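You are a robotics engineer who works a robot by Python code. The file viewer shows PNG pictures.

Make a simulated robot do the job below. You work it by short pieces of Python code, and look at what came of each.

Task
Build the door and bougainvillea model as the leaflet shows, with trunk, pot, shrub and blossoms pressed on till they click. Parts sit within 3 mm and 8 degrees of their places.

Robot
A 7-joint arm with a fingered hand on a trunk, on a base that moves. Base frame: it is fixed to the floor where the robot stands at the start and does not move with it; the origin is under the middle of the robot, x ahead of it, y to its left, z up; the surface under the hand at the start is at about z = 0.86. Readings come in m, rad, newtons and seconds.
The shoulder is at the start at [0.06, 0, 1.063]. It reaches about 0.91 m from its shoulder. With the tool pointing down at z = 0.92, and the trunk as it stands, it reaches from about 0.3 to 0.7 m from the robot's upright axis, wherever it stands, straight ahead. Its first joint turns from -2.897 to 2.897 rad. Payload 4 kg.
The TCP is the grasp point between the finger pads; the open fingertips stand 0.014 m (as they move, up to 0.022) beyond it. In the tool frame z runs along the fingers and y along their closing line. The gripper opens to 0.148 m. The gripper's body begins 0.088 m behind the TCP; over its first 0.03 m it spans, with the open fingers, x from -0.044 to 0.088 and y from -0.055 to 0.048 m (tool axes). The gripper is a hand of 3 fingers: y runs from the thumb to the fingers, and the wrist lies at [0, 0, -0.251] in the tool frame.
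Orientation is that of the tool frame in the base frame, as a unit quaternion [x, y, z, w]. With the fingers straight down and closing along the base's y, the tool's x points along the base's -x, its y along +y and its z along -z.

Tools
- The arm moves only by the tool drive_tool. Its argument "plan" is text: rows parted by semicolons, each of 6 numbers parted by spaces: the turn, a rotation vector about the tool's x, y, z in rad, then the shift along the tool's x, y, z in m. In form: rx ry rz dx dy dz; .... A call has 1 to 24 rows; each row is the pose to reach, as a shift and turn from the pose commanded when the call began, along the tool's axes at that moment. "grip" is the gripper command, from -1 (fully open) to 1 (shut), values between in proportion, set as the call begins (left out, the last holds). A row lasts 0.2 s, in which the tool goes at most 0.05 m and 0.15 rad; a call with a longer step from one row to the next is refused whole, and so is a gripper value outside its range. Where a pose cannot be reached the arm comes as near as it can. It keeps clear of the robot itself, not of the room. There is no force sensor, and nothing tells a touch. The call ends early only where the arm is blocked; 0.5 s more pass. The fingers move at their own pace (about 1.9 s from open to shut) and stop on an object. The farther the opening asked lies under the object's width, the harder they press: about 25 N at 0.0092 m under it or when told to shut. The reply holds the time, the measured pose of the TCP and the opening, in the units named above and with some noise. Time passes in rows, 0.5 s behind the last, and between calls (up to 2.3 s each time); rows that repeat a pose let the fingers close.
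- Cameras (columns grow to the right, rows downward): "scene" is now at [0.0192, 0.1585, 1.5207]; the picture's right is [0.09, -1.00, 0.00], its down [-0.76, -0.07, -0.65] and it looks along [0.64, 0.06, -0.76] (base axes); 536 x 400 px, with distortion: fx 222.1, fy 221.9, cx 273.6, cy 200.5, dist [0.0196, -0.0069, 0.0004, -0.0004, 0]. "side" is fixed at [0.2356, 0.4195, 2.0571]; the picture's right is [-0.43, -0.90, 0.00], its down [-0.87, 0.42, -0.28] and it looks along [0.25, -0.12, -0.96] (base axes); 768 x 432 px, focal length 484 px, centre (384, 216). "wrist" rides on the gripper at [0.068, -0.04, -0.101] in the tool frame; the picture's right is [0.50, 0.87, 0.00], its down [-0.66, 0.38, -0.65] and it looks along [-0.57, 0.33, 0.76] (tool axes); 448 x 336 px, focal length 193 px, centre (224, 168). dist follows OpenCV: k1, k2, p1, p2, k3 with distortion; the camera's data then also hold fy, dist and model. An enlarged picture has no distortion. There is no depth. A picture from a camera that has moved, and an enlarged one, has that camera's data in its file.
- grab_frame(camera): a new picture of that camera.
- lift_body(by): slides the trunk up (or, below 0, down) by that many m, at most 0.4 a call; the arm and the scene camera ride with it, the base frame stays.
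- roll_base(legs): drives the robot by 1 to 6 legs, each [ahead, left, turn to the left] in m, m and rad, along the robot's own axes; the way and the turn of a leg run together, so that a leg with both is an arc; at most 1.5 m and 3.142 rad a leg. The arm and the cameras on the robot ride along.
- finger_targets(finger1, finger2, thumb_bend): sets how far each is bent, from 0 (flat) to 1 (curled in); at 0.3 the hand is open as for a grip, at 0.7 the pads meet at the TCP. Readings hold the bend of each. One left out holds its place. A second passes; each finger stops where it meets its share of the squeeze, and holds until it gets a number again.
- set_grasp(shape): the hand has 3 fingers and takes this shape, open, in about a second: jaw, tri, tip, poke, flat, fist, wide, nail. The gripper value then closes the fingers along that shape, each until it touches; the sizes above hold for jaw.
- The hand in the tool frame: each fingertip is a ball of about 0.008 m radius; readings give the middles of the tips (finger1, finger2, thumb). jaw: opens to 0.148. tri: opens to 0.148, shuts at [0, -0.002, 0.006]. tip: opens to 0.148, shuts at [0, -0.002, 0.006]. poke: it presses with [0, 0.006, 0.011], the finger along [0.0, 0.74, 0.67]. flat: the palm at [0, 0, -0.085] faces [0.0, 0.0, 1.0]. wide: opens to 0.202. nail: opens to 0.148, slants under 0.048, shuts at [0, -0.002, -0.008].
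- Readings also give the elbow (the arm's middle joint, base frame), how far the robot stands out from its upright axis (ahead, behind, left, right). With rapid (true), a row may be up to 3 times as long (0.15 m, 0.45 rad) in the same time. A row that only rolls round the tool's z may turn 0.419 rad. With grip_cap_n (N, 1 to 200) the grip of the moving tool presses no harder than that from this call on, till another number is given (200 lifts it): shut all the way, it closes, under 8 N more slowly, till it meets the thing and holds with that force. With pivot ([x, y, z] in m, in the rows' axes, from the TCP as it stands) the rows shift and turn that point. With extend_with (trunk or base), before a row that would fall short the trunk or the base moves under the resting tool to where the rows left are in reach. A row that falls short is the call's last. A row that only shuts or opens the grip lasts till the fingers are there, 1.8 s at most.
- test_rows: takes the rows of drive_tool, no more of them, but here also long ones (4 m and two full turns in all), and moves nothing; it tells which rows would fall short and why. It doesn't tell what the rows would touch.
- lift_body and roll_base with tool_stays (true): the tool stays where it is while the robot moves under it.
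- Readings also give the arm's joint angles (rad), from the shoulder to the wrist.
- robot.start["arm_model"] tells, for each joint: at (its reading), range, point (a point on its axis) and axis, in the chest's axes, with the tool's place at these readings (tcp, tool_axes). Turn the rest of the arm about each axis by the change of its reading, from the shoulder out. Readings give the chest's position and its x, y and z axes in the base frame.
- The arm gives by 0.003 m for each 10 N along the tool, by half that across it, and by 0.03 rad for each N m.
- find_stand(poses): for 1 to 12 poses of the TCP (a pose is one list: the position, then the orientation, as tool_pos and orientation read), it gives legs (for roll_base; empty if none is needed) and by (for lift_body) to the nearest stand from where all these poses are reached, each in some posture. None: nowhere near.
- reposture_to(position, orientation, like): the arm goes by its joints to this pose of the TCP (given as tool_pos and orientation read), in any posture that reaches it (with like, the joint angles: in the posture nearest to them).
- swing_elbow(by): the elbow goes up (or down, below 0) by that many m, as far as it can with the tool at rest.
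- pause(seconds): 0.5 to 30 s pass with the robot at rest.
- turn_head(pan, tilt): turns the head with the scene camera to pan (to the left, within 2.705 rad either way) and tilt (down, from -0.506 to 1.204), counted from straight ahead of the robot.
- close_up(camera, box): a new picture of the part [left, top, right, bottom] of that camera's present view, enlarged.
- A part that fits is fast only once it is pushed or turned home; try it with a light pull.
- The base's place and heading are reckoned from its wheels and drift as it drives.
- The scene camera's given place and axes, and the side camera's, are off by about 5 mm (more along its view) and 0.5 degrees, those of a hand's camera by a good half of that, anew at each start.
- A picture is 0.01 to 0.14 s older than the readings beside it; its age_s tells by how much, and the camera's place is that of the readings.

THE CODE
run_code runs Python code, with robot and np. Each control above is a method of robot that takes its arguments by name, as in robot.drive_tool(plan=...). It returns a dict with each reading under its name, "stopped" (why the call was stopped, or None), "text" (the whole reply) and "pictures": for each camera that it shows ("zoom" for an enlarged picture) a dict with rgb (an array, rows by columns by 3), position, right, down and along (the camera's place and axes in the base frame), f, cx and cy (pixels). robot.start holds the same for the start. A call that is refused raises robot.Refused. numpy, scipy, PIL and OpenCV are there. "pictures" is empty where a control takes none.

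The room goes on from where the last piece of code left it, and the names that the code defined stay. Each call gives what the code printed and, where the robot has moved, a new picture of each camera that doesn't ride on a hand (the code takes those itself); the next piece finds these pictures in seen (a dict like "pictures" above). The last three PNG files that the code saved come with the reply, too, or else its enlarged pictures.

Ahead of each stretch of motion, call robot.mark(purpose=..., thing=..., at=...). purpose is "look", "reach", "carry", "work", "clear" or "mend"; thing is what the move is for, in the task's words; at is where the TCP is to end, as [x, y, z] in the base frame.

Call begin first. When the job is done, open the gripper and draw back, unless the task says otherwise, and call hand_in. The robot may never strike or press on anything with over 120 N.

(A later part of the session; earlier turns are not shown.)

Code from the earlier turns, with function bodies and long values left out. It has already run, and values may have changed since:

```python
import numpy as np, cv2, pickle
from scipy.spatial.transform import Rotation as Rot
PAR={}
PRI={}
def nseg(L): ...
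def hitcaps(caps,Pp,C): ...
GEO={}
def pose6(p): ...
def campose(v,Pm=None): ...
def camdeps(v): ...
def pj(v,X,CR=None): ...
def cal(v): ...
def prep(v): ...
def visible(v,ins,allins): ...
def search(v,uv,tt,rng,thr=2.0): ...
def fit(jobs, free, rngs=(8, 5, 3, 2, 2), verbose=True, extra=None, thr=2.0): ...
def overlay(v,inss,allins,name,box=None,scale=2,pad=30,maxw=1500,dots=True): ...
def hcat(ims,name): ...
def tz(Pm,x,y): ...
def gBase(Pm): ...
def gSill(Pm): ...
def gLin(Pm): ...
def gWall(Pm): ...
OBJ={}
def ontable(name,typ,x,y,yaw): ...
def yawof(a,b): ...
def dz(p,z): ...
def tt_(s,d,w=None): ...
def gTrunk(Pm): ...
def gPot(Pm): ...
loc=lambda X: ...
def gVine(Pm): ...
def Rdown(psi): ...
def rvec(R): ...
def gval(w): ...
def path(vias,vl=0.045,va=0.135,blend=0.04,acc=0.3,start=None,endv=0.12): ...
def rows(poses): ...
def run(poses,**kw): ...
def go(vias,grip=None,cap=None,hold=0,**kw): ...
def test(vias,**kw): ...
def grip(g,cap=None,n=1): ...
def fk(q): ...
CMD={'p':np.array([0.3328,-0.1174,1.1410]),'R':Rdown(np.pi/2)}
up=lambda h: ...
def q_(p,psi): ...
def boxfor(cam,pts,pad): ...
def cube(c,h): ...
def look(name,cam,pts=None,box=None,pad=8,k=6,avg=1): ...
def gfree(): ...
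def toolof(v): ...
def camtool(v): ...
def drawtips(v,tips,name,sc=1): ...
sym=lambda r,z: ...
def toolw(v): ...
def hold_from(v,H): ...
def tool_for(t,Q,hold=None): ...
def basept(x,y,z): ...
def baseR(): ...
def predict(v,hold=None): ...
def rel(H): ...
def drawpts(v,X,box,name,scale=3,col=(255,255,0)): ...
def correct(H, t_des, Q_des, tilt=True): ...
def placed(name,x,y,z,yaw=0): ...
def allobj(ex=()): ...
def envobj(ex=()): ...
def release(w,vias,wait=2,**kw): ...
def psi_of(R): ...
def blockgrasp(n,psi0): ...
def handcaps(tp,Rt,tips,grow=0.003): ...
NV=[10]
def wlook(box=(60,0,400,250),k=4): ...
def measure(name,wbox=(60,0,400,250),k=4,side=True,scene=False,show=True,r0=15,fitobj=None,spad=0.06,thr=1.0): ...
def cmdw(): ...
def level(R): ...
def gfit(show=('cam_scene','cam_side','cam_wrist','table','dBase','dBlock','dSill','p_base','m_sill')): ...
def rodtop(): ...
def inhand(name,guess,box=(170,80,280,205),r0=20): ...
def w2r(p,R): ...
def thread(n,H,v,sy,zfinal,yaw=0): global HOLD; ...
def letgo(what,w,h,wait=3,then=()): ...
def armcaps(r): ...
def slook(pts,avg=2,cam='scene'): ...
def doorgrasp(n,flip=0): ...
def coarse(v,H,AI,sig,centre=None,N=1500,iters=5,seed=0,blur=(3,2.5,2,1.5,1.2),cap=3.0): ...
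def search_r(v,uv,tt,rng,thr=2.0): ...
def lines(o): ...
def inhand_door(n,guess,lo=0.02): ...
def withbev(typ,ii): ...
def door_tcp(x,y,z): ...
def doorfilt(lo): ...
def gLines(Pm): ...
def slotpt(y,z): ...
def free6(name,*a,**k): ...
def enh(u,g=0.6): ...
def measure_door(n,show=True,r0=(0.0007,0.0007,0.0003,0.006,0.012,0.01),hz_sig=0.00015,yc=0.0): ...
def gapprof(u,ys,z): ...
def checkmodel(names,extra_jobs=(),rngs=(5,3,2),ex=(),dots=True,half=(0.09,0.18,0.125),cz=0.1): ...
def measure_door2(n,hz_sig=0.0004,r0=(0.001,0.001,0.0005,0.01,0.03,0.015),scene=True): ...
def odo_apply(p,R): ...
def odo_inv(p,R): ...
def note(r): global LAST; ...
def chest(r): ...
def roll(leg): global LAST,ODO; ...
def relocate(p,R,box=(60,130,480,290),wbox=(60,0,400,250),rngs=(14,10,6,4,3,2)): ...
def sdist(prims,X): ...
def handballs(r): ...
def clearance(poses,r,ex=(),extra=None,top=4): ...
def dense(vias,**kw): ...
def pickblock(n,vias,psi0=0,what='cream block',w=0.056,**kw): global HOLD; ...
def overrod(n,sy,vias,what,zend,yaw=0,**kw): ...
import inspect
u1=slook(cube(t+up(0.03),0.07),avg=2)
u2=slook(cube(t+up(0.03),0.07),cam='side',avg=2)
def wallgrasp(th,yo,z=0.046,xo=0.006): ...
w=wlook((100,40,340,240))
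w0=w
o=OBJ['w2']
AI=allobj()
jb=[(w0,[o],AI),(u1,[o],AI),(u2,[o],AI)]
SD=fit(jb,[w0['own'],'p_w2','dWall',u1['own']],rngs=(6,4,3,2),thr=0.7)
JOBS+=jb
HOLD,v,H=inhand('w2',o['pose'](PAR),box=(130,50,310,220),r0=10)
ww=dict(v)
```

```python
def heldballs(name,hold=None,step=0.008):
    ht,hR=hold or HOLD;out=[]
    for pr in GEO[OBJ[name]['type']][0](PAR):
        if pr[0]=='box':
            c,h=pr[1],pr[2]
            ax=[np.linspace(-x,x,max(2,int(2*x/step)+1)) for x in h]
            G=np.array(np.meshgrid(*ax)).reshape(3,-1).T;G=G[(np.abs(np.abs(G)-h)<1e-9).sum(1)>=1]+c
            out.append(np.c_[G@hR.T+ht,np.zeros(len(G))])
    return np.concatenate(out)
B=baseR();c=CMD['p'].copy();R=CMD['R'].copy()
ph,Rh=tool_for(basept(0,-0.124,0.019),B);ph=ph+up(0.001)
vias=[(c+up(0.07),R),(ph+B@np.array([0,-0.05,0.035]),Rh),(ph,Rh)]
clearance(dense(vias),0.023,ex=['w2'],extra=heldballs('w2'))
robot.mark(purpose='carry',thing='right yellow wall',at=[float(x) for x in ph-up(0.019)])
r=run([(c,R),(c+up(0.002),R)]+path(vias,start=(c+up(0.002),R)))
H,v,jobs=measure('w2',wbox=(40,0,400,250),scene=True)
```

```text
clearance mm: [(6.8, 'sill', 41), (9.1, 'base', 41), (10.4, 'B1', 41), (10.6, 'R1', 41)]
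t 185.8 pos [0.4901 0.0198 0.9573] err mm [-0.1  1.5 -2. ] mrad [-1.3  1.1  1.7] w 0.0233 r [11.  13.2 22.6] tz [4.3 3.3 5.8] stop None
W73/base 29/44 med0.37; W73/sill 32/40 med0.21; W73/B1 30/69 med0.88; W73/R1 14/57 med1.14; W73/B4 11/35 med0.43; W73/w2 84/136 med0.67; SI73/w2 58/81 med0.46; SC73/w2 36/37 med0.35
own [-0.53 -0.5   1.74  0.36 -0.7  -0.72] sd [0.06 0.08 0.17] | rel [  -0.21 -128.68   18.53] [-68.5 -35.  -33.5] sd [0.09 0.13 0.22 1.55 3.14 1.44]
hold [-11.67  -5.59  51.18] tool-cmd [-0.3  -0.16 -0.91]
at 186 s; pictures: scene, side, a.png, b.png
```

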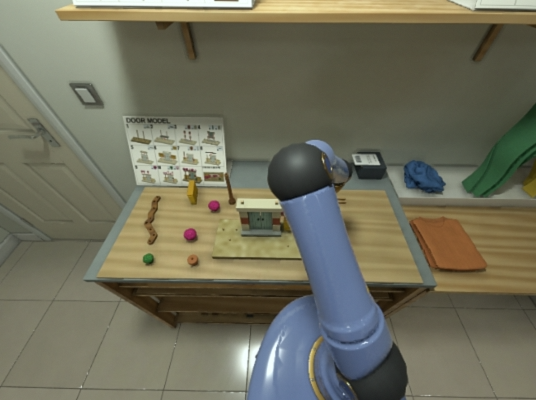

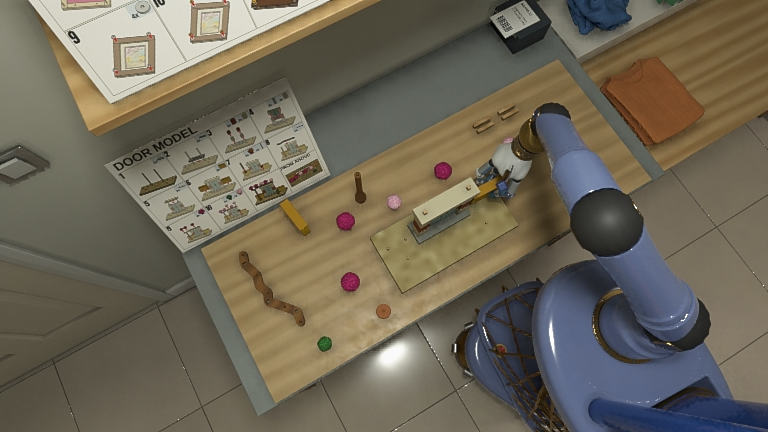

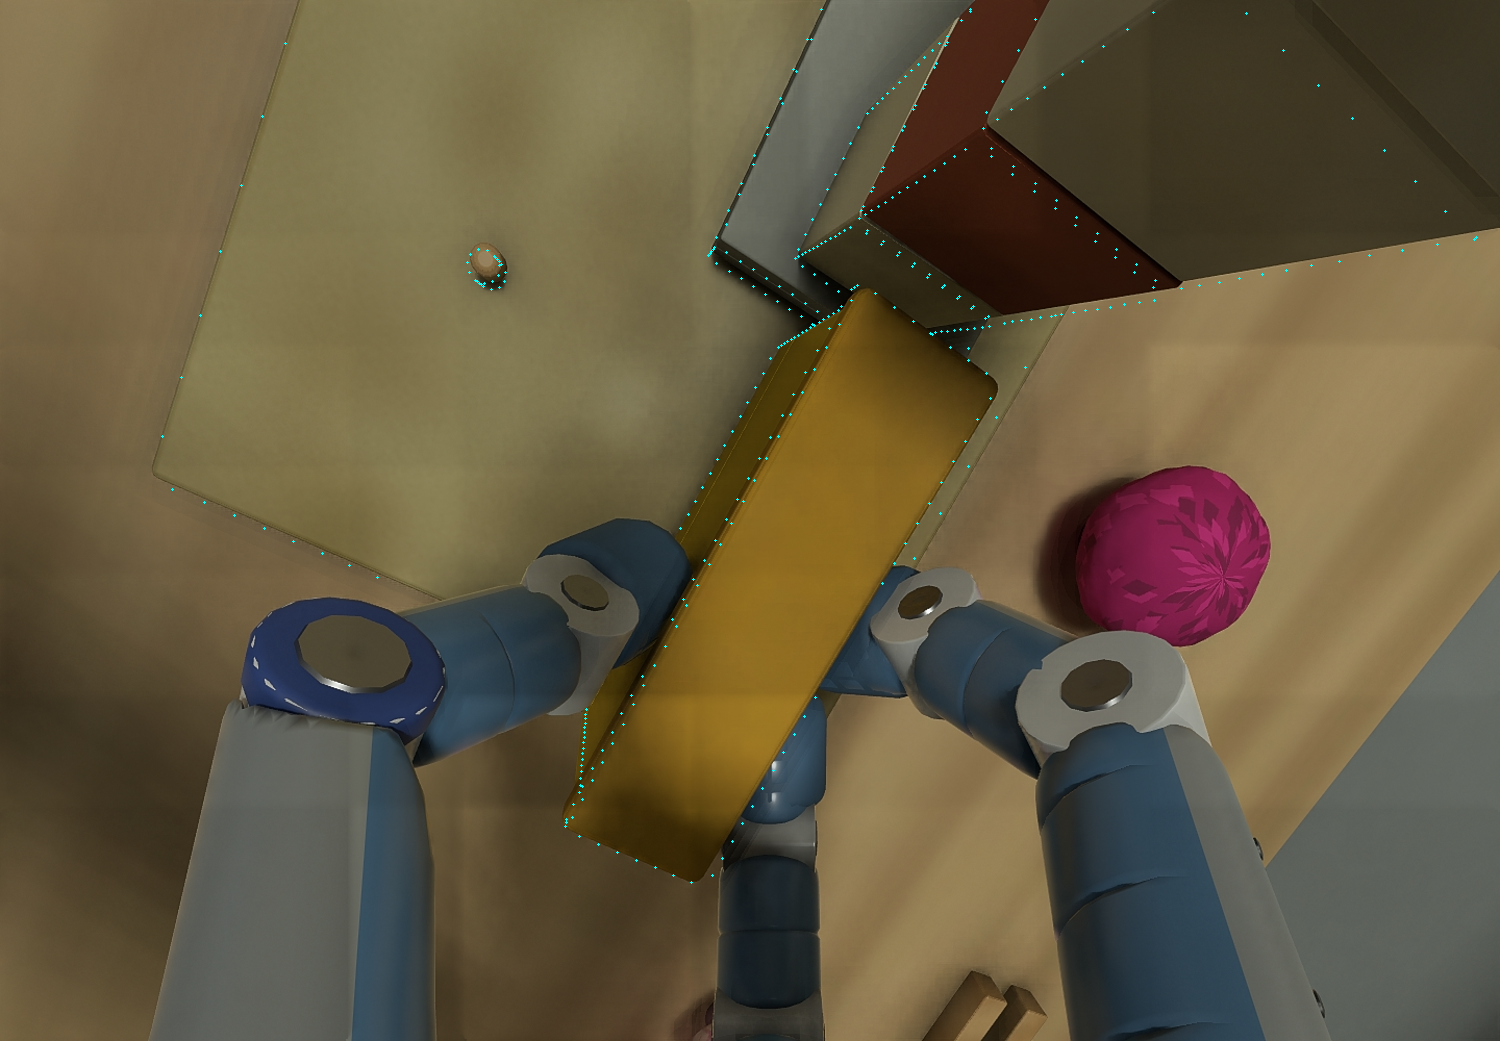

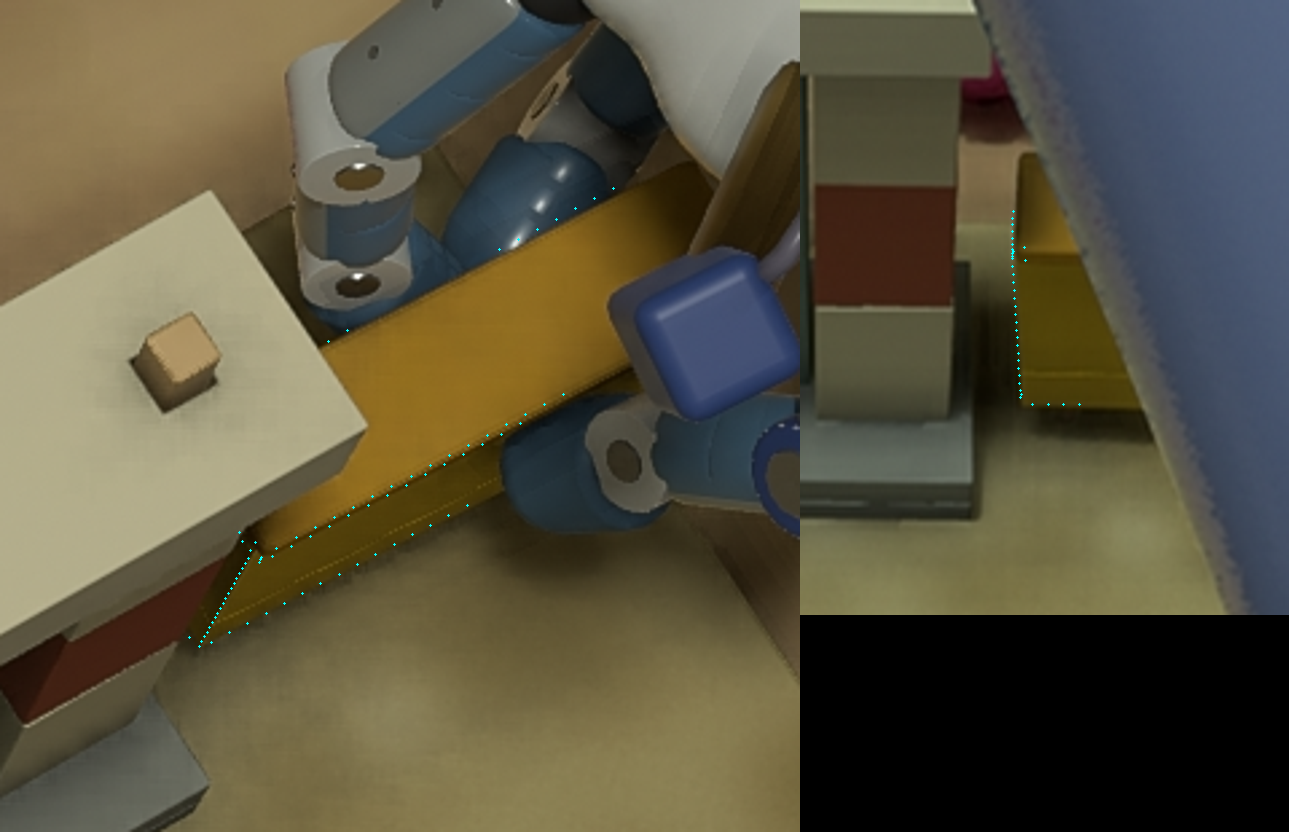

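```python
env=envobj(['w2']);AI=allobj(['w2'])+[H]
PAR[v['own']][:]=PRI[v['own']][0]+np.array([-0.0002,-0.0014,0,0,0,0])
fit([(v,env,AI)],[v['own']],rngs=(14,10,6,4,3),thr=0.8)
print(PAR[v['own']]*1e3)
H=free6('w2',*predict(v),tag='_'+v['name']+'b');AI=allobj(['w2'])+[H]
print(coarse(v,H,AI,[0.003,0.003,0.002,0.05,0.05,0.04],centre=[0,0,0.045]));print(rel(H))
PRI[H['key']][0][:]=PAR[H['key']]
us=[j[0] for j in jobs[1:]]
jobs=[(v,env+[H],AI)]+[(u,[H],AI) for u in us]
SD=fit(jobs,[v['own'],H['key']],rngs=(6,4,3,2,2),thr=0.8)
print(PAR[v['own']]*1e3,rel(H),SD[H['key']]*1e3,hold_from(v,H)[0]*1e3)
overlay(v,env+[H],AI,'a.png',box=[0,0,v['rgb'].shape[1],v['rgb'].shape[0]],scale=1.1)
hcat([overlay(u,[H],AI,None,scale=3,pad=70,maxw=800) for u in us],'b.png')
```

```text
W73/base 35/44 med0.52; W73/sill 34/39 med0.21; W73/lintel 3/6 med1.11; W73/B1 59/69 med0.55; W73/R1 46/55 med0.34; W73/B4 10/31 med0.58
[ 0.0116 -1.6028  0.9734 -1.3893  2.7007  0.5301]
1.4406538699916576
(array([  -0.11, -129.62,   16.51]), array([-56.3, -31.1, -48.7]))
W73/base 35/44 med0.42; W73/sill 35/40 med0.18; W73/lintel 4/6 med0.82; W73/B1 62/71 med0.55; W73/R1 47/55 med0.55; W73/B4 10/31 med0.82; W73/w2 122/136 med0.25; SI73/w2 68/80 med0.51; SC73/w2 21/34 med1.12
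[-0.0705 -1.6542  1.0207 -0.9693  1.9967 -0.0384] (array([  -0.29, -129.58,   17.91]), array([-65.8, -37.8, -48. ])) [0.0594 0.1175 0.1402 0.9672 2.5323 1.1187] [-11.3195  -5.8934  51.2161]
at 186 s; pictures: a.png, b.png
```

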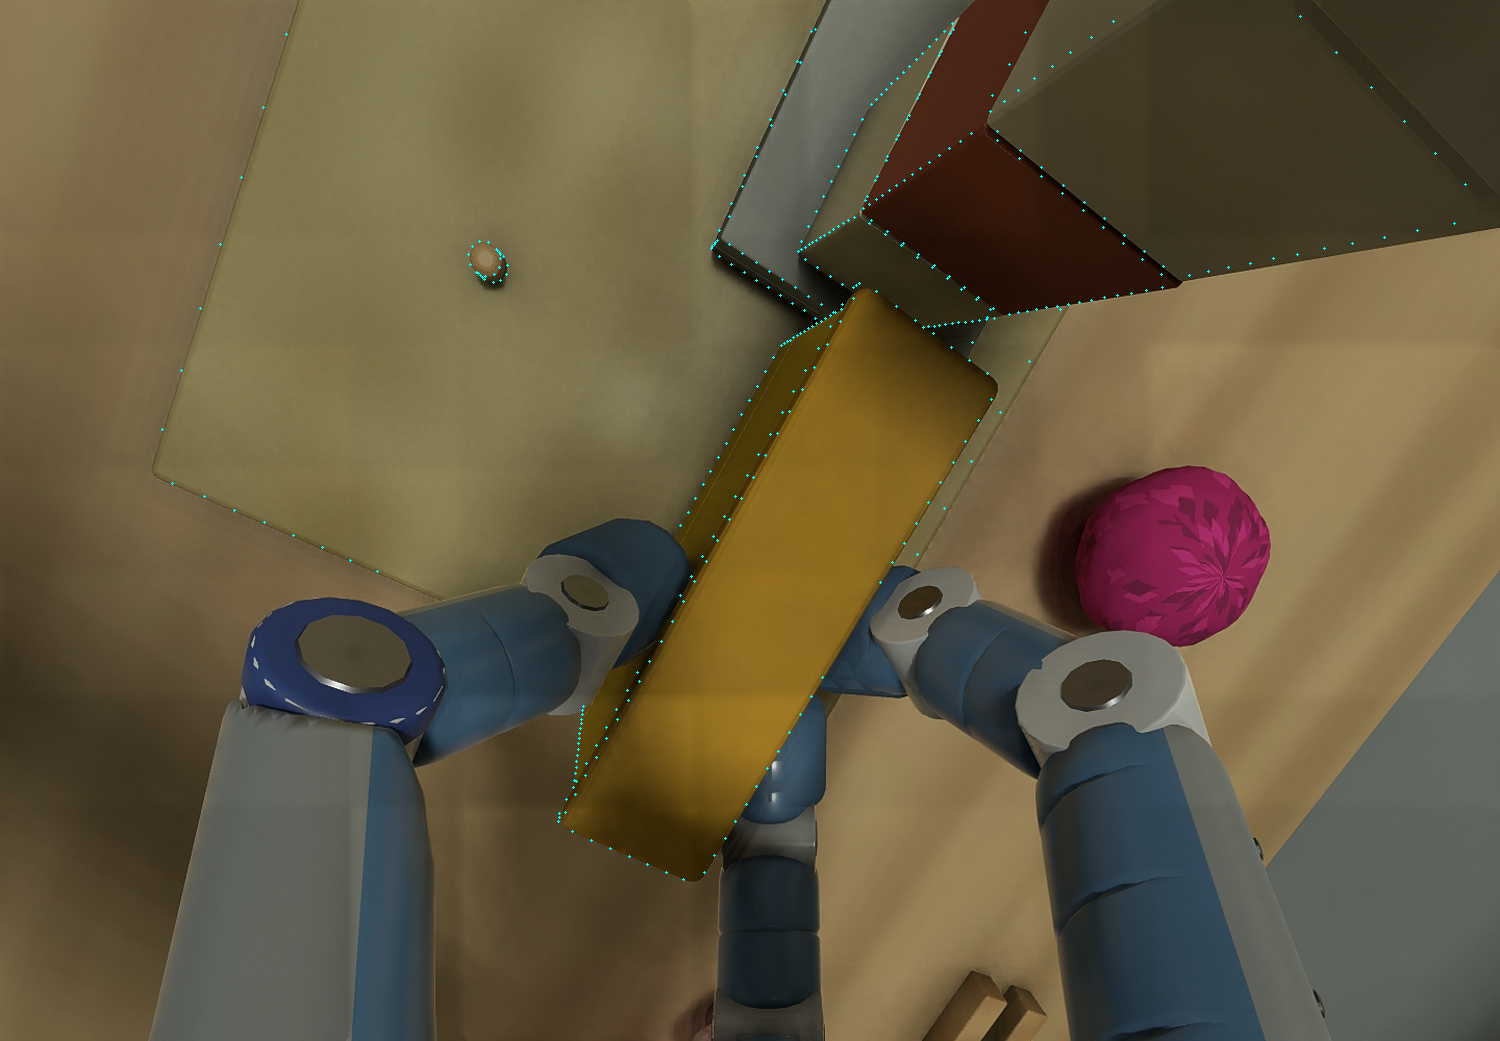

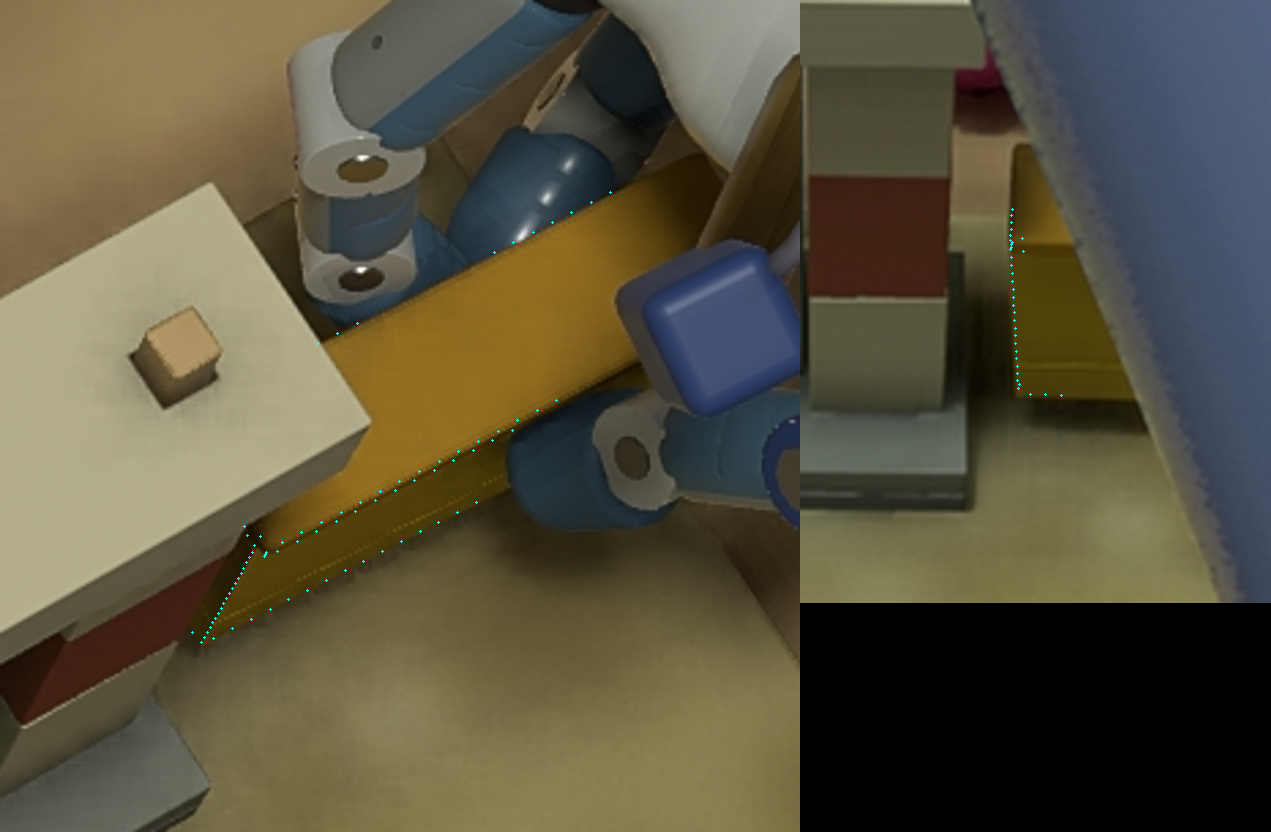

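```python
mod=[OBJ[n] for n in('base','sill','lintel','B1','R1','B4')]
for n in('B1','R1','B4'): k=OBJ[n]['key'];print(k,PAR[k]*1e3,PRI[k])
for n in('B1','R1','B4'): k=OBJ[n]['key'];PRI[k]=(np.r_[0,-0.056,PAR[k][2],0,0,0],np.array([0.0005,0.0005,0.0003,0.03,0.006,0.006]))
NV[0]+=1;uS=slook(cube(basept(-0.02,-0.08,0.08),(0.07,0.1,0.1)),avg=3);uD=slook(cube(basept(-0.02,-0.08,0.08),(0.07,0.1,0.1)),cam='side',avg=3)
PRI[v['own']][1][:]=[0.0012]*3+[0.003]*3
jobs=[(v,mod+[H],AI),(uS,mod+[H],AI),(uD,mod+[H],AI)]
SD=fit(jobs,[v['own'],uS['own'],H['key'],'m_B1','m_R1','m_B4'],rngs=(8,6,4,3,2,2),thr=0.8)
print(PAR[v['own']]*1e3,SD[v['own']]*1e3,PAR[uS['own']]*1e3,rel(H),SD[H['key']]*1e3,hold_from(v,H)[0]*1e3)
for n in('B1','R1','B4'): k=OBJ[n]['key'];print(k,PAR[k]*1e3)
overlay(v,mod+[H],AI,'a.png',box=[100,0,1100,900],scale=1.5)
hcat([overlay(u,mod+[H],AI,None,scale=2,pad=10,maxw=900) for u in (uS,uD)],'b.png')
```

```text
m_B1 [  0.2068 -56.1386  16.632   -3.5905   6.7887   7.6308] (array([ 0.0003, -0.0564,  0.0161,  0.0114,  0.0003, -0.001 ]), array([0.002, 0.002, 0.001, 0.1  , 0.02 , 0.02 ]))
m_R1 [  0.4968 -56.1488  59.5212  -9.9789  -2.3939  -4.8618] (array([ 0.0003, -0.056 ,  0.0598, -0.0108,  0.    ,  0.0005]), array([0.002, 0.002, 0.001, 0.1  , 0.02 , 0.02 ]))
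m_B4 [ -0.2706 -55.5247 102.126   -6.5188  -8.4783  -4.5527] (array([ 0.    , -0.056 ,  0.1022,  0.    ,  0.    ,  0.    ]), array([0.002, 0.002, 0.001, 0.1  , 0.02 , 0.02 ]))
W73/base 37/44 med0.39; W73/sill 37/40 med0.30; W73/B1 69/71 med0.15; W73/R1 45/58 med0.30; W73/B4 30/32 med0.16; W73/w2 121/135 med0.24; SC75/base 58/68 med0.56; SC75/sill 118/125 med0.17; SC75/lintel 82/82 med0.13; SC75/B1 56/57 med0.27; SC75/R1 55/58 med0.34; SC75/B4 21/35 med0.71; SC75/w2 35/35 med0.22; SI76/base 84/94 med0.55; SI76/sill 94/97 med0.19; SI76/lintel 124/127 med0.13; SI76/B1 53/53 med0.18; SI76/R1 48/49 med0.23; SI76/B4 18/18 med0.21; SI76/w2 69/80 med0.22
[-0.2998 -1.6797  0.2712  0.274   1.9471 -0.9489] [0.069  0.0811 0.1363 1.1782 0.8563 0.7931] [ 0.2467 -0.1704 -0.4243 -0.3272 -0.5306 -0.1615] (array([  -0.52, -129.27,   17.23]), array([-59.4, -36.4, -50.5])) [0.0663 0.1225 0.1627 1.1295 2.6336 1.1999] [-11.0626  -5.9046  51.2575]
m_B1 [  0.131  -56.2784  16.6353  -4.6221  -0.9518   2.9393]
m_R1 [  0.2136 -56.2936  59.5564  -7.6784  -9.8038  -3.5971]
m_B4 [ -0.1629 -55.9032 102.1756  -7.8172   1.94    -0.5922]
at 186 s; pictures: a.png, b.png
```

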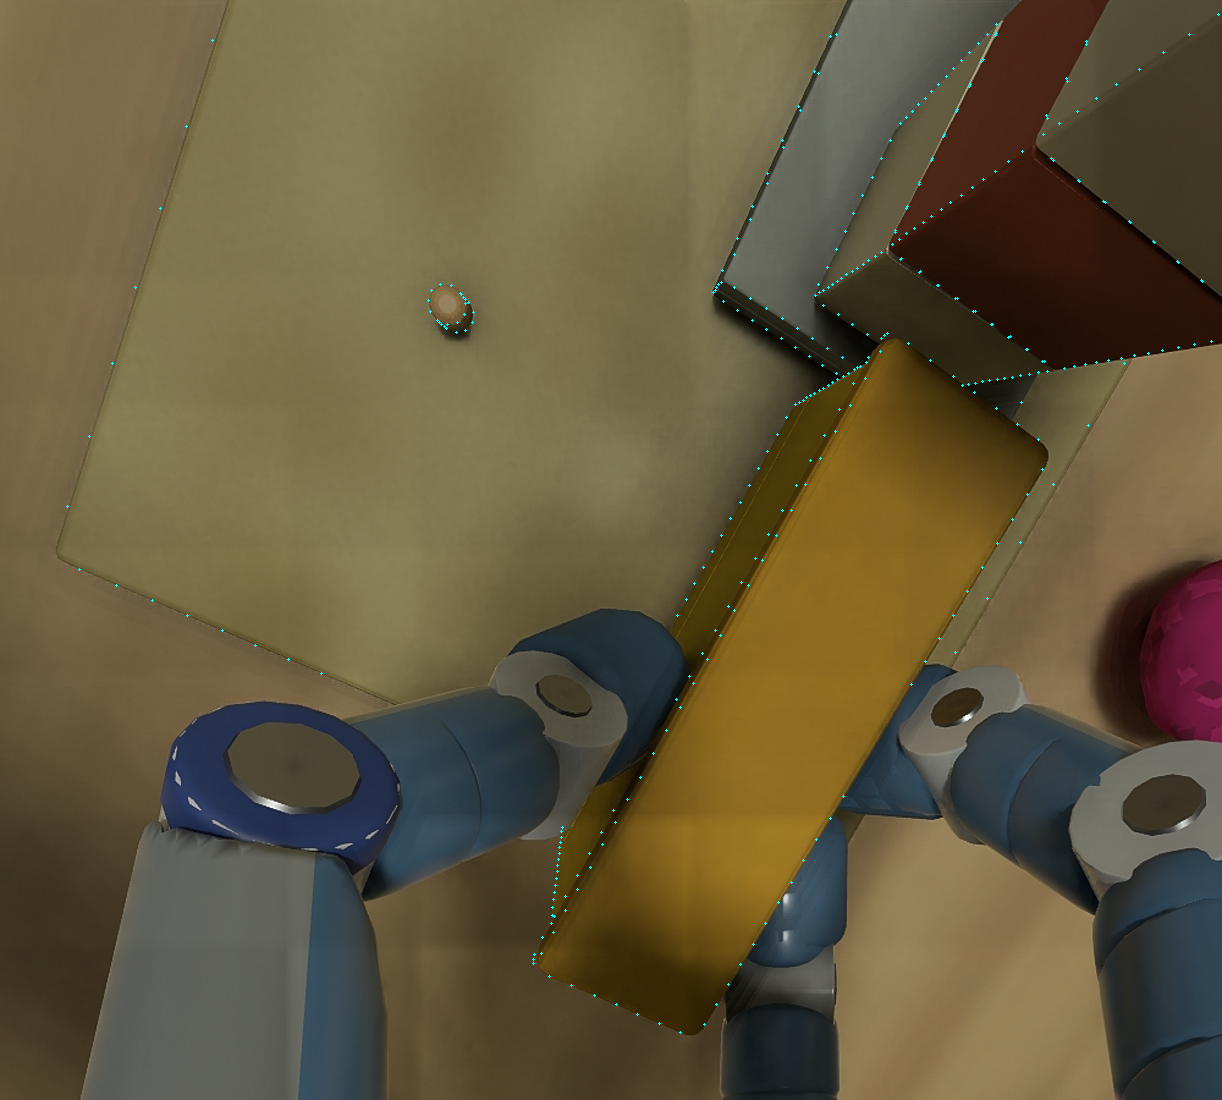

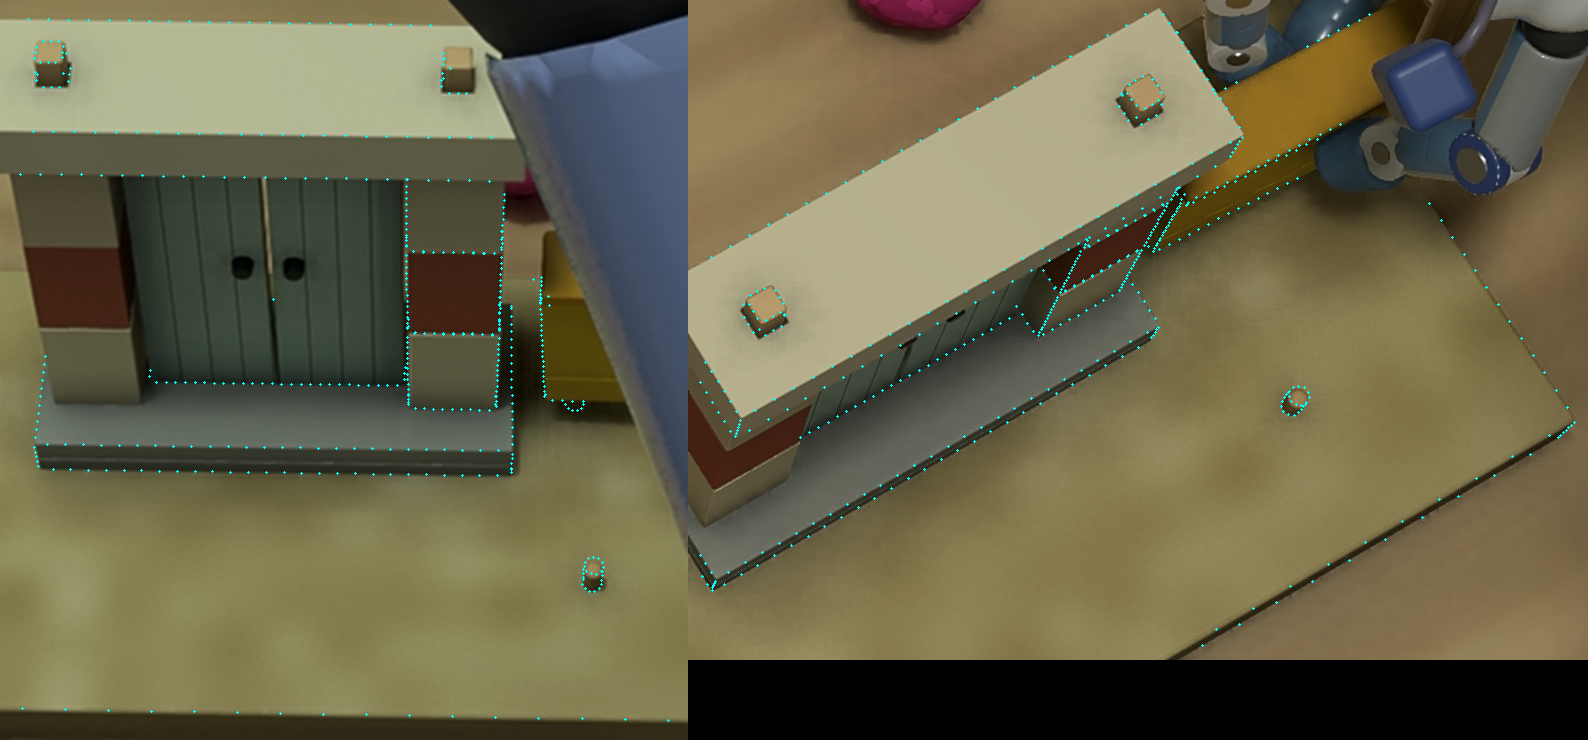

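```python
def meas2(name,modn,wbox=(40,0,400,250),k=4,cams=('scene','side'),region=None,r0=6,thr=0.8,show=True,own0=None,freeobj=(),box=None,zs=3,sig=None,centre=None,pad=70):
    v=wlook(wbox,k);mod=[OBJ[n] for n in modn]
    PRI[v['own']][1][:]=[0.0012]*3+[0.003]*3
    PAR[v['own']][:3]+=OWN0 if own0 is None else own0;PRI[v['own']][0][:]=PAR[v['own']]
    H=free6(name,*predict(v),tag='_'+v['name']);AI=allobj([name])+[H]
    fit([(v,mod,AI)],[v['own']],rngs=(14,10,6,4),verbose=False,thr=thr)
    v['caps']=handcaps(*toolw(v),v['tips'],0.0015)[0]
    H=free6(name,*predict(v),tag='_'+v['name']);AI=allobj([name])+[H]
    if sig is not None: coarse(v,H,AI,sig,centre=centre);PRI[H['key']][0][:]=PAR[H['key']]
    fit([(v,[H],AI)],[H['key']],rngs=(r0,r0*0.6,4,3),verbose=False,thr=thr)
    t=H['pose'](PAR)[0];pts=region if region is not None else cube(t+up(0.03),0.08)
    us=[slook(pts,cam=c,avg=3) for c in cams]
    jobs=[(x,mod+[H],AI) for x in [v]+us]
    SD=fit(jobs,[v['own'],H['key']]+[u['own'] for u,c in zip(us,cams) if c=='scene']+[OBJ[n]['key'] for n in freeobj],rngs=(5,4,3,2,2),thr=thr)
    print('own',np.round(PAR[v['own']]*1e3,2),'| rel',*rel(H),'sd',np.round(SD[H['key']]*1e3,2))
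    print('hold',np.round(hold_from(v,H)[0]*1e3,2),'tool-cmd',np.round((toolw(v)[0]-cmdw())*1e3,2))
    if show:
        overlay(v,mod+[H],AI,'a.png',box=box or [0,0,v['rgb'].shape[1],v['rgb'].shape[0]],scale=1.1 if box is None else 1.5)
        ims=[]
        for u in us:
            try: ims.append(overlay(u,[H],AI,None,scale=zs,pad=pad,maxw=800))
            except Exception as e: print('no view',u['name'])
        if ims: hcat(ims,'b.png')
    return H,v,jobs
OWN0=np.array([-0.0002,-0.0015,0.0])
HOLD=hold_from(v,H)
c0,R0=correct(H,basept(0,-0.121,0.0145),baseR());print((c0-CMD['p'])*1e3,rvec(R0@CMD['R'].T)*1e3)
clearance([(c0,R0),(c0-up(0.0145),R0)],0.02,ex=['w2']);clearance([(c0-up(0.0145),R0),(c0+up(0.02),R0)],0.04,ex=['w2'])
cm=(CMD['p']+c0)/2+up(0.001);Rm=Rot.from_matrix([CMD['R'],R0]).mean().as_matrix()
r=run([(cm,Rm),(c0+up(0.001),R0),(c0,R0)])
MODR=('base','sill','B1','R1','B4','lintel')
H,v,jobs=meas2('w2',MODR,region=cube(basept(-0.02,-0.08,0.08),(0.07,0.1,0.1)),box=[100,0,1100,900])
```

```text
[ 2.4878  5.6604 -3.4996] [56.5209 40.6869 50.4805]
clearance mm: [(23.5, 'base', 1), (25.6, 'lintel', 1), (30.2, 'R1', 1), (30.3, 'B4', 0)]
clearance mm: [(18.1, 'lintel', 1), (18.6, 'R1', 0), (18.8, 'B1', 0), (19.7, 'B4', 1)]
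t 186.6 pos [0.492  0.0243 0.954 ] err mm [-0.6  0.4 -1.8] mrad [-5.  -6.1  4.7] w 0.0237 r [11.  13.9 22.6] tz [4.3 2.8 5.8] stop None
W77/base 38/44 med0.30; W77/sill 32/39 med0.34; W77/B1 56/61 med0.33; W77/R1 50/64 med0.35; W77/B4 32/34 med0.15; W77/w2 117/135 med0.29; SC78/base 67/78 med0.56; SC78/sill 121/126 med0.16; SC78/B1 55/57 med0.29; SC78/R1 53/57 med0.36; SC78/B4 32/37 med0.49; SC78/lintel 105/105 med0.17; SC78/w2 89/100 med0.36; SI79/base 85/94 med0.55; SI79/sill 94/97 med0.18; SI79/B1 53/53 med0.17; SI79/R1 47/49 med0.30; SI79/B4 18/18 med0.21; SI79/lintel 123/127 med0.12; SI79/w2 77/81 med0.19
own [ 1.99 -1.53 -0.61  0.86  0.58 -1.64] | rel [   0.26 -121.75   15.08] [-2.9 -5.6  0.4] sd [0.06 0.11 0.13 0.97 2.32 1.04]
hold [-11.07  -5.95  51.15] tool-cmd [-0.1  -1.77 -1.87]
at 187 s; pictures: scene, side, a.png, b.png
```

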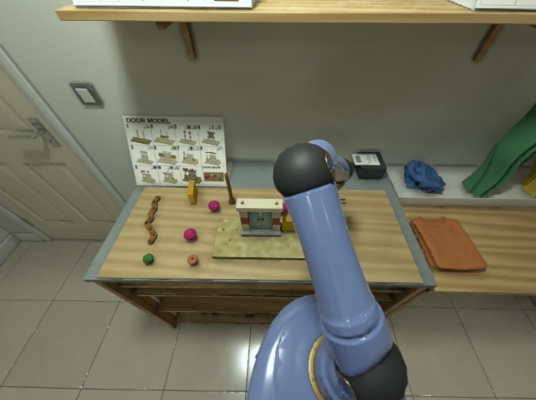

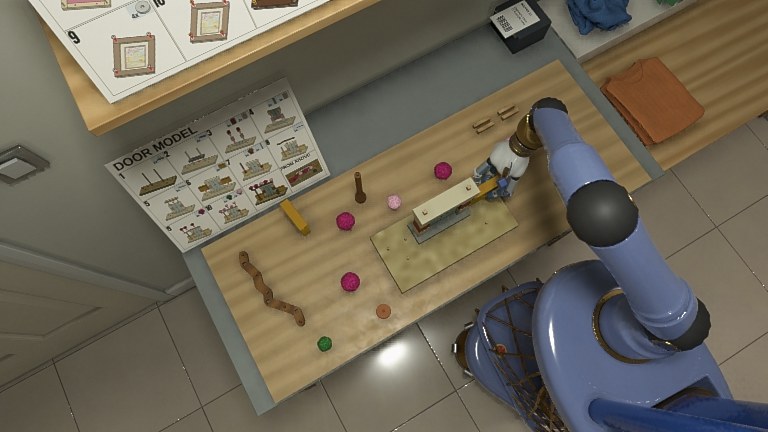

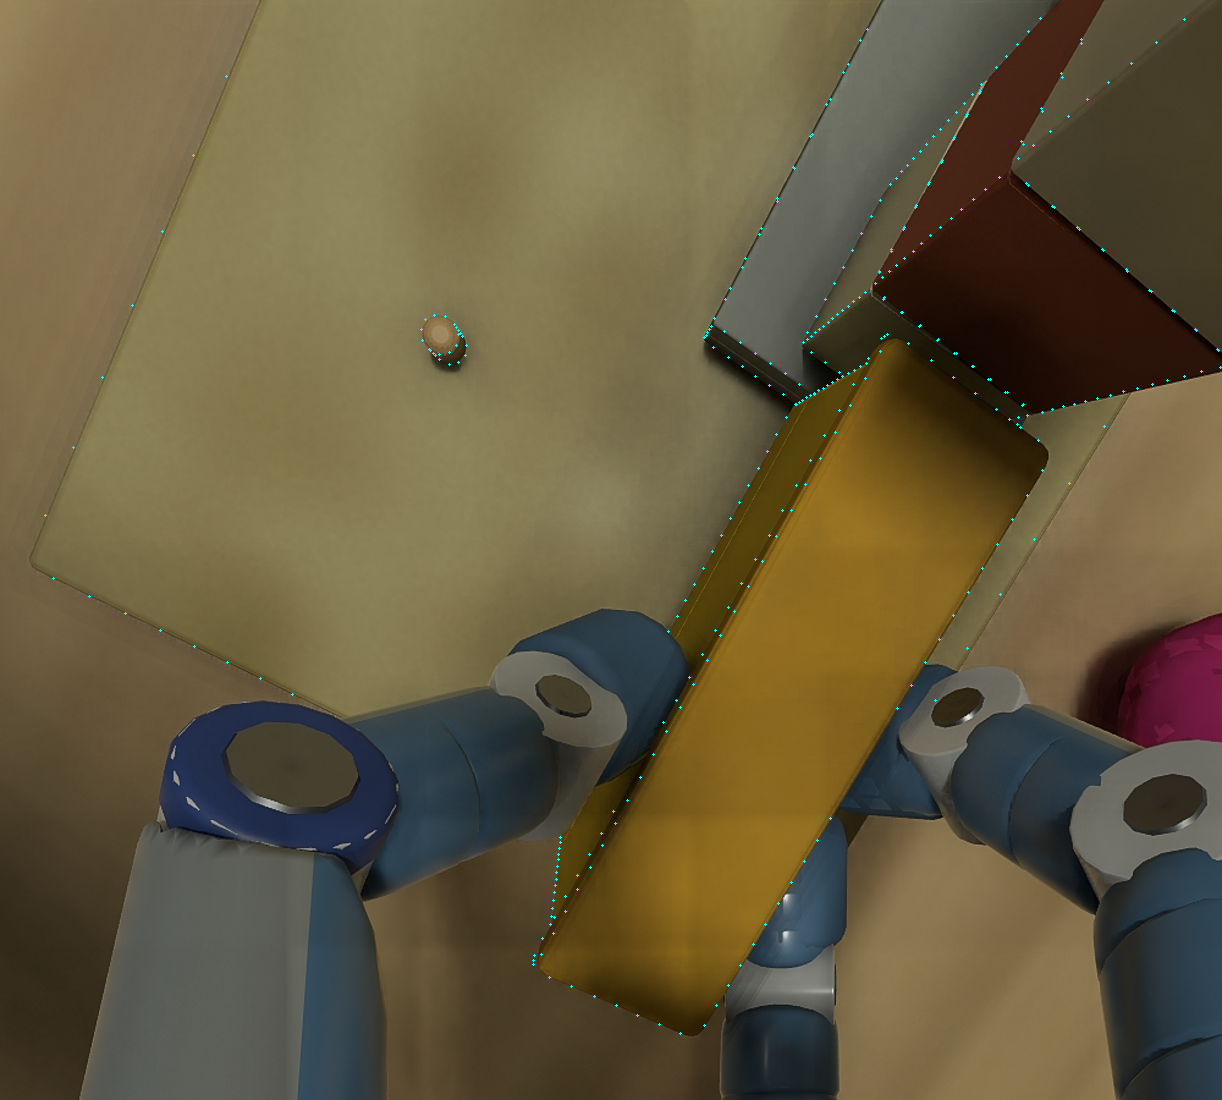

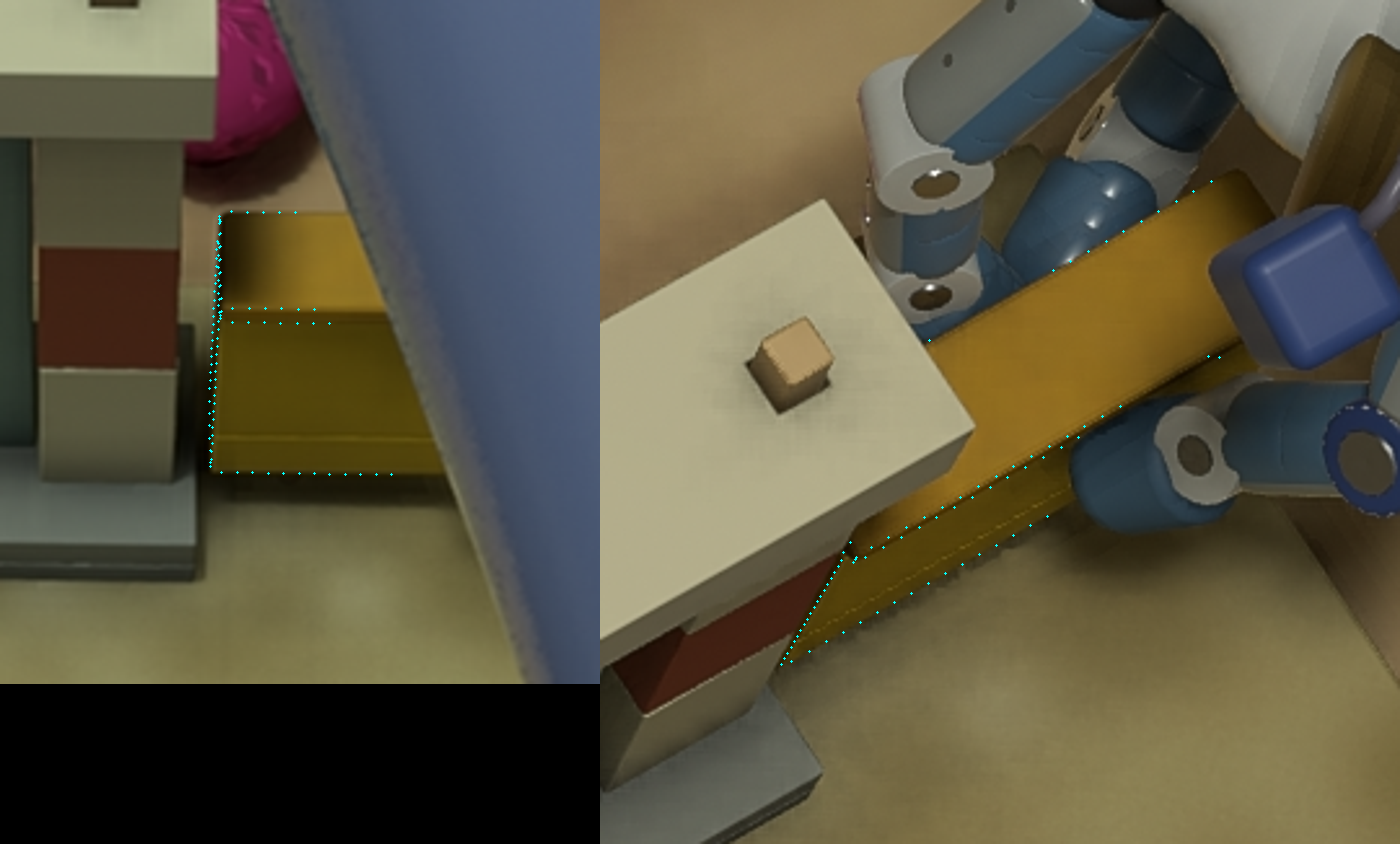

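```python
HOLD=hold_from(v,H)
c0,R0=correct(H,basept(-0.0001,-0.121,0.015),baseR())
r=run([(c0-up(0.001),R0),(c0-up(0.003),R0),(c0-up(0.0055),R0),(c0-up(0.008),R0)])
H,v,jobs=meas2('w2',MODR,region=cube(basept(-0.02,-0.08,0.08),(0.07,0.1,0.1)),show=False)
```

```text
t 187.8 pos [0.4904 0.0255 0.9462] err mm [-2.   1.  -1.5] mrad [-6.7 -2.2  7.2] w 0.0238 r [11.  13.9 22.6] tz [4.3 2.8 5.8] stop None
W80/base 40/43 med0.38; W80/sill 32/37 med0.33; W80/B1 62/63 med0.38; W80/R1 48/61 med0.28; W80/B4 25/27 med0.14; W80/w2 112/135 med0.17; SC81/base 65/72 med0.55; SC81/sill 121/125 med0.16; SC81/B1 57/57 med0.31; SC81/R1 53/57 med0.36; SC81/B4 31/37 med0.40; SC81/lintel 105/105 med0.18; SC81/w2 96/102 med0.45; SI82/base 80/92 med0.54; SI82/sill 94/97 med0.18; SI82/B1 53/53 med0.16; SI82/R1 47/49 med0.26; SI82/B4 18/18 med0.19; SI82/lintel 124/127 med0.10; SI82/w2 75/81 med0.11
own [ 0.56 -1.43  0.74 -1.14  0.18 -1.78] | rel [  -0.54 -121.19    6.95] [-4.7  3.2  0.2] sd [0.06 0.11 0.14 0.94 2.39 0.99]
hold [-11.04  -5.96  51.05] tool-cmd [-0.39 -1.8  -2.02]
at 188 s; pictures: scene, side, 1103_zoom.png, 1104_zoom.png, 1105_zoom.png
```

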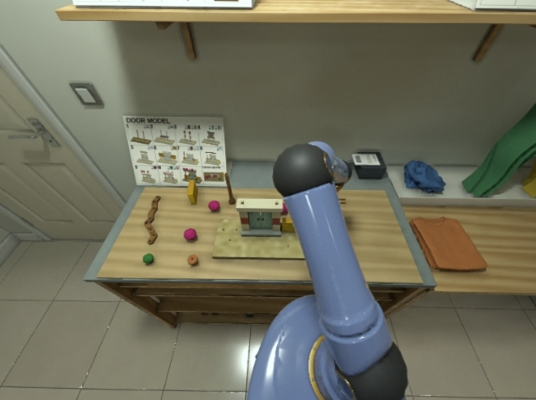

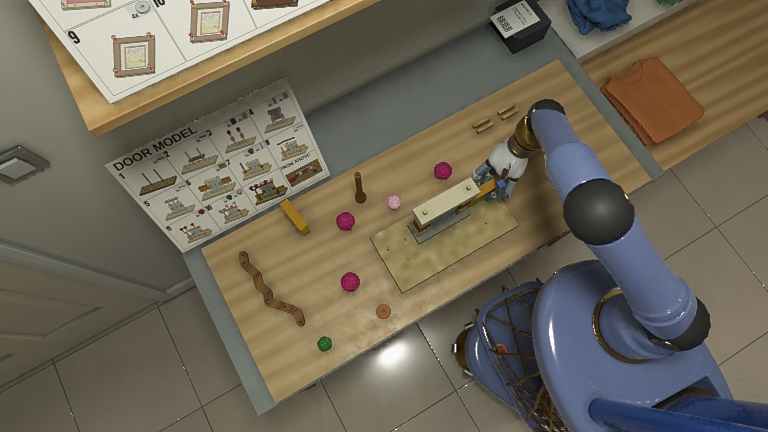

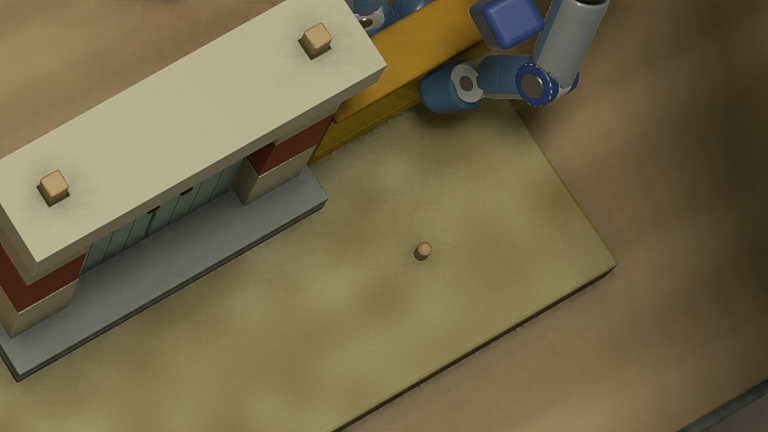

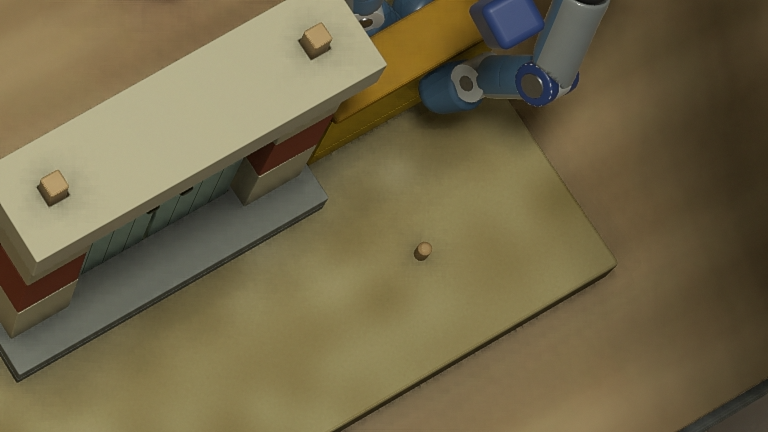

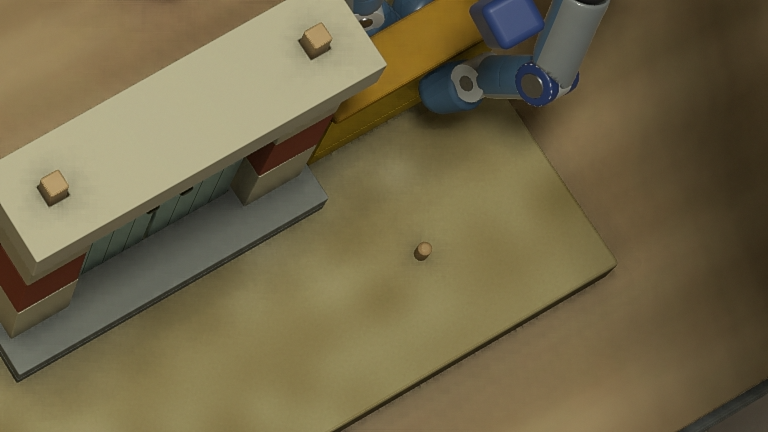

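```python
HOLD=hold_from(v,H)
c0=CMD['p']+baseR()@np.array([0.0004,0.0001,0]);R0=CMD['R']
r=run([(c0-up(0.003),R0),(c0-up(0.006),R0),(c0-up(0.008),R0)])
H,v,jobs=meas2('w2',MODR,region=cube(basept(-0.02,-0.08,0.08),(0.07,0.1,0.1)),box=[100,0,1100,900])
```

```text
t 188.7 pos [0.4927 0.0243 0.938 ] err mm [-0.1 -0.4 -1.7] mrad [-6.7 -2.2  7.2] w 0.0239 r [11.  13.9 22.6] tz [4.3 2.8 5.8] stop None
W83/base 38/44 med0.51; W83/sill 30/35 med0.45; W83/B1 63/65 med0.35; W83/R1 48/58 med0.29; W83/B4 21/22 med0.12; W83/w2 118/135 med0.29; SC84/base 64/73 med0.55; SC84/sill 122/126 med0.14; SC84/B1 57/57 med0.25; SC84/R1 54/57 med0.35; SC84/B4 32/37 med0.38; SC84/lintel 105/105 med0.19; SC84/w2 88/104 med0.36; SI85/base 80/92 med0.55; SI85/sill 94/97 med0.18; SI85/B1 53/53 med0.23; SI85/R1 47/49 med0.32; SI85/B4 18/18 med0.21; SI85/lintel 124/127 med0.10; SI85/w2 72/77 med0.22
own [ 0.37 -1.81  0.5  -0.08  0.78 -3.05] | rel [  -0.01 -120.51   -0.2 ] [ 3.7  2.7 -2.6] sd [0.06 0.11 0.14 1.01 2.61 1.05]
hold [-10.77  -5.97  51.12] tool-cmd [-0.27 -1.5  -1.22]
at 189 s; pictures: scene, side, a.png, b.png
```

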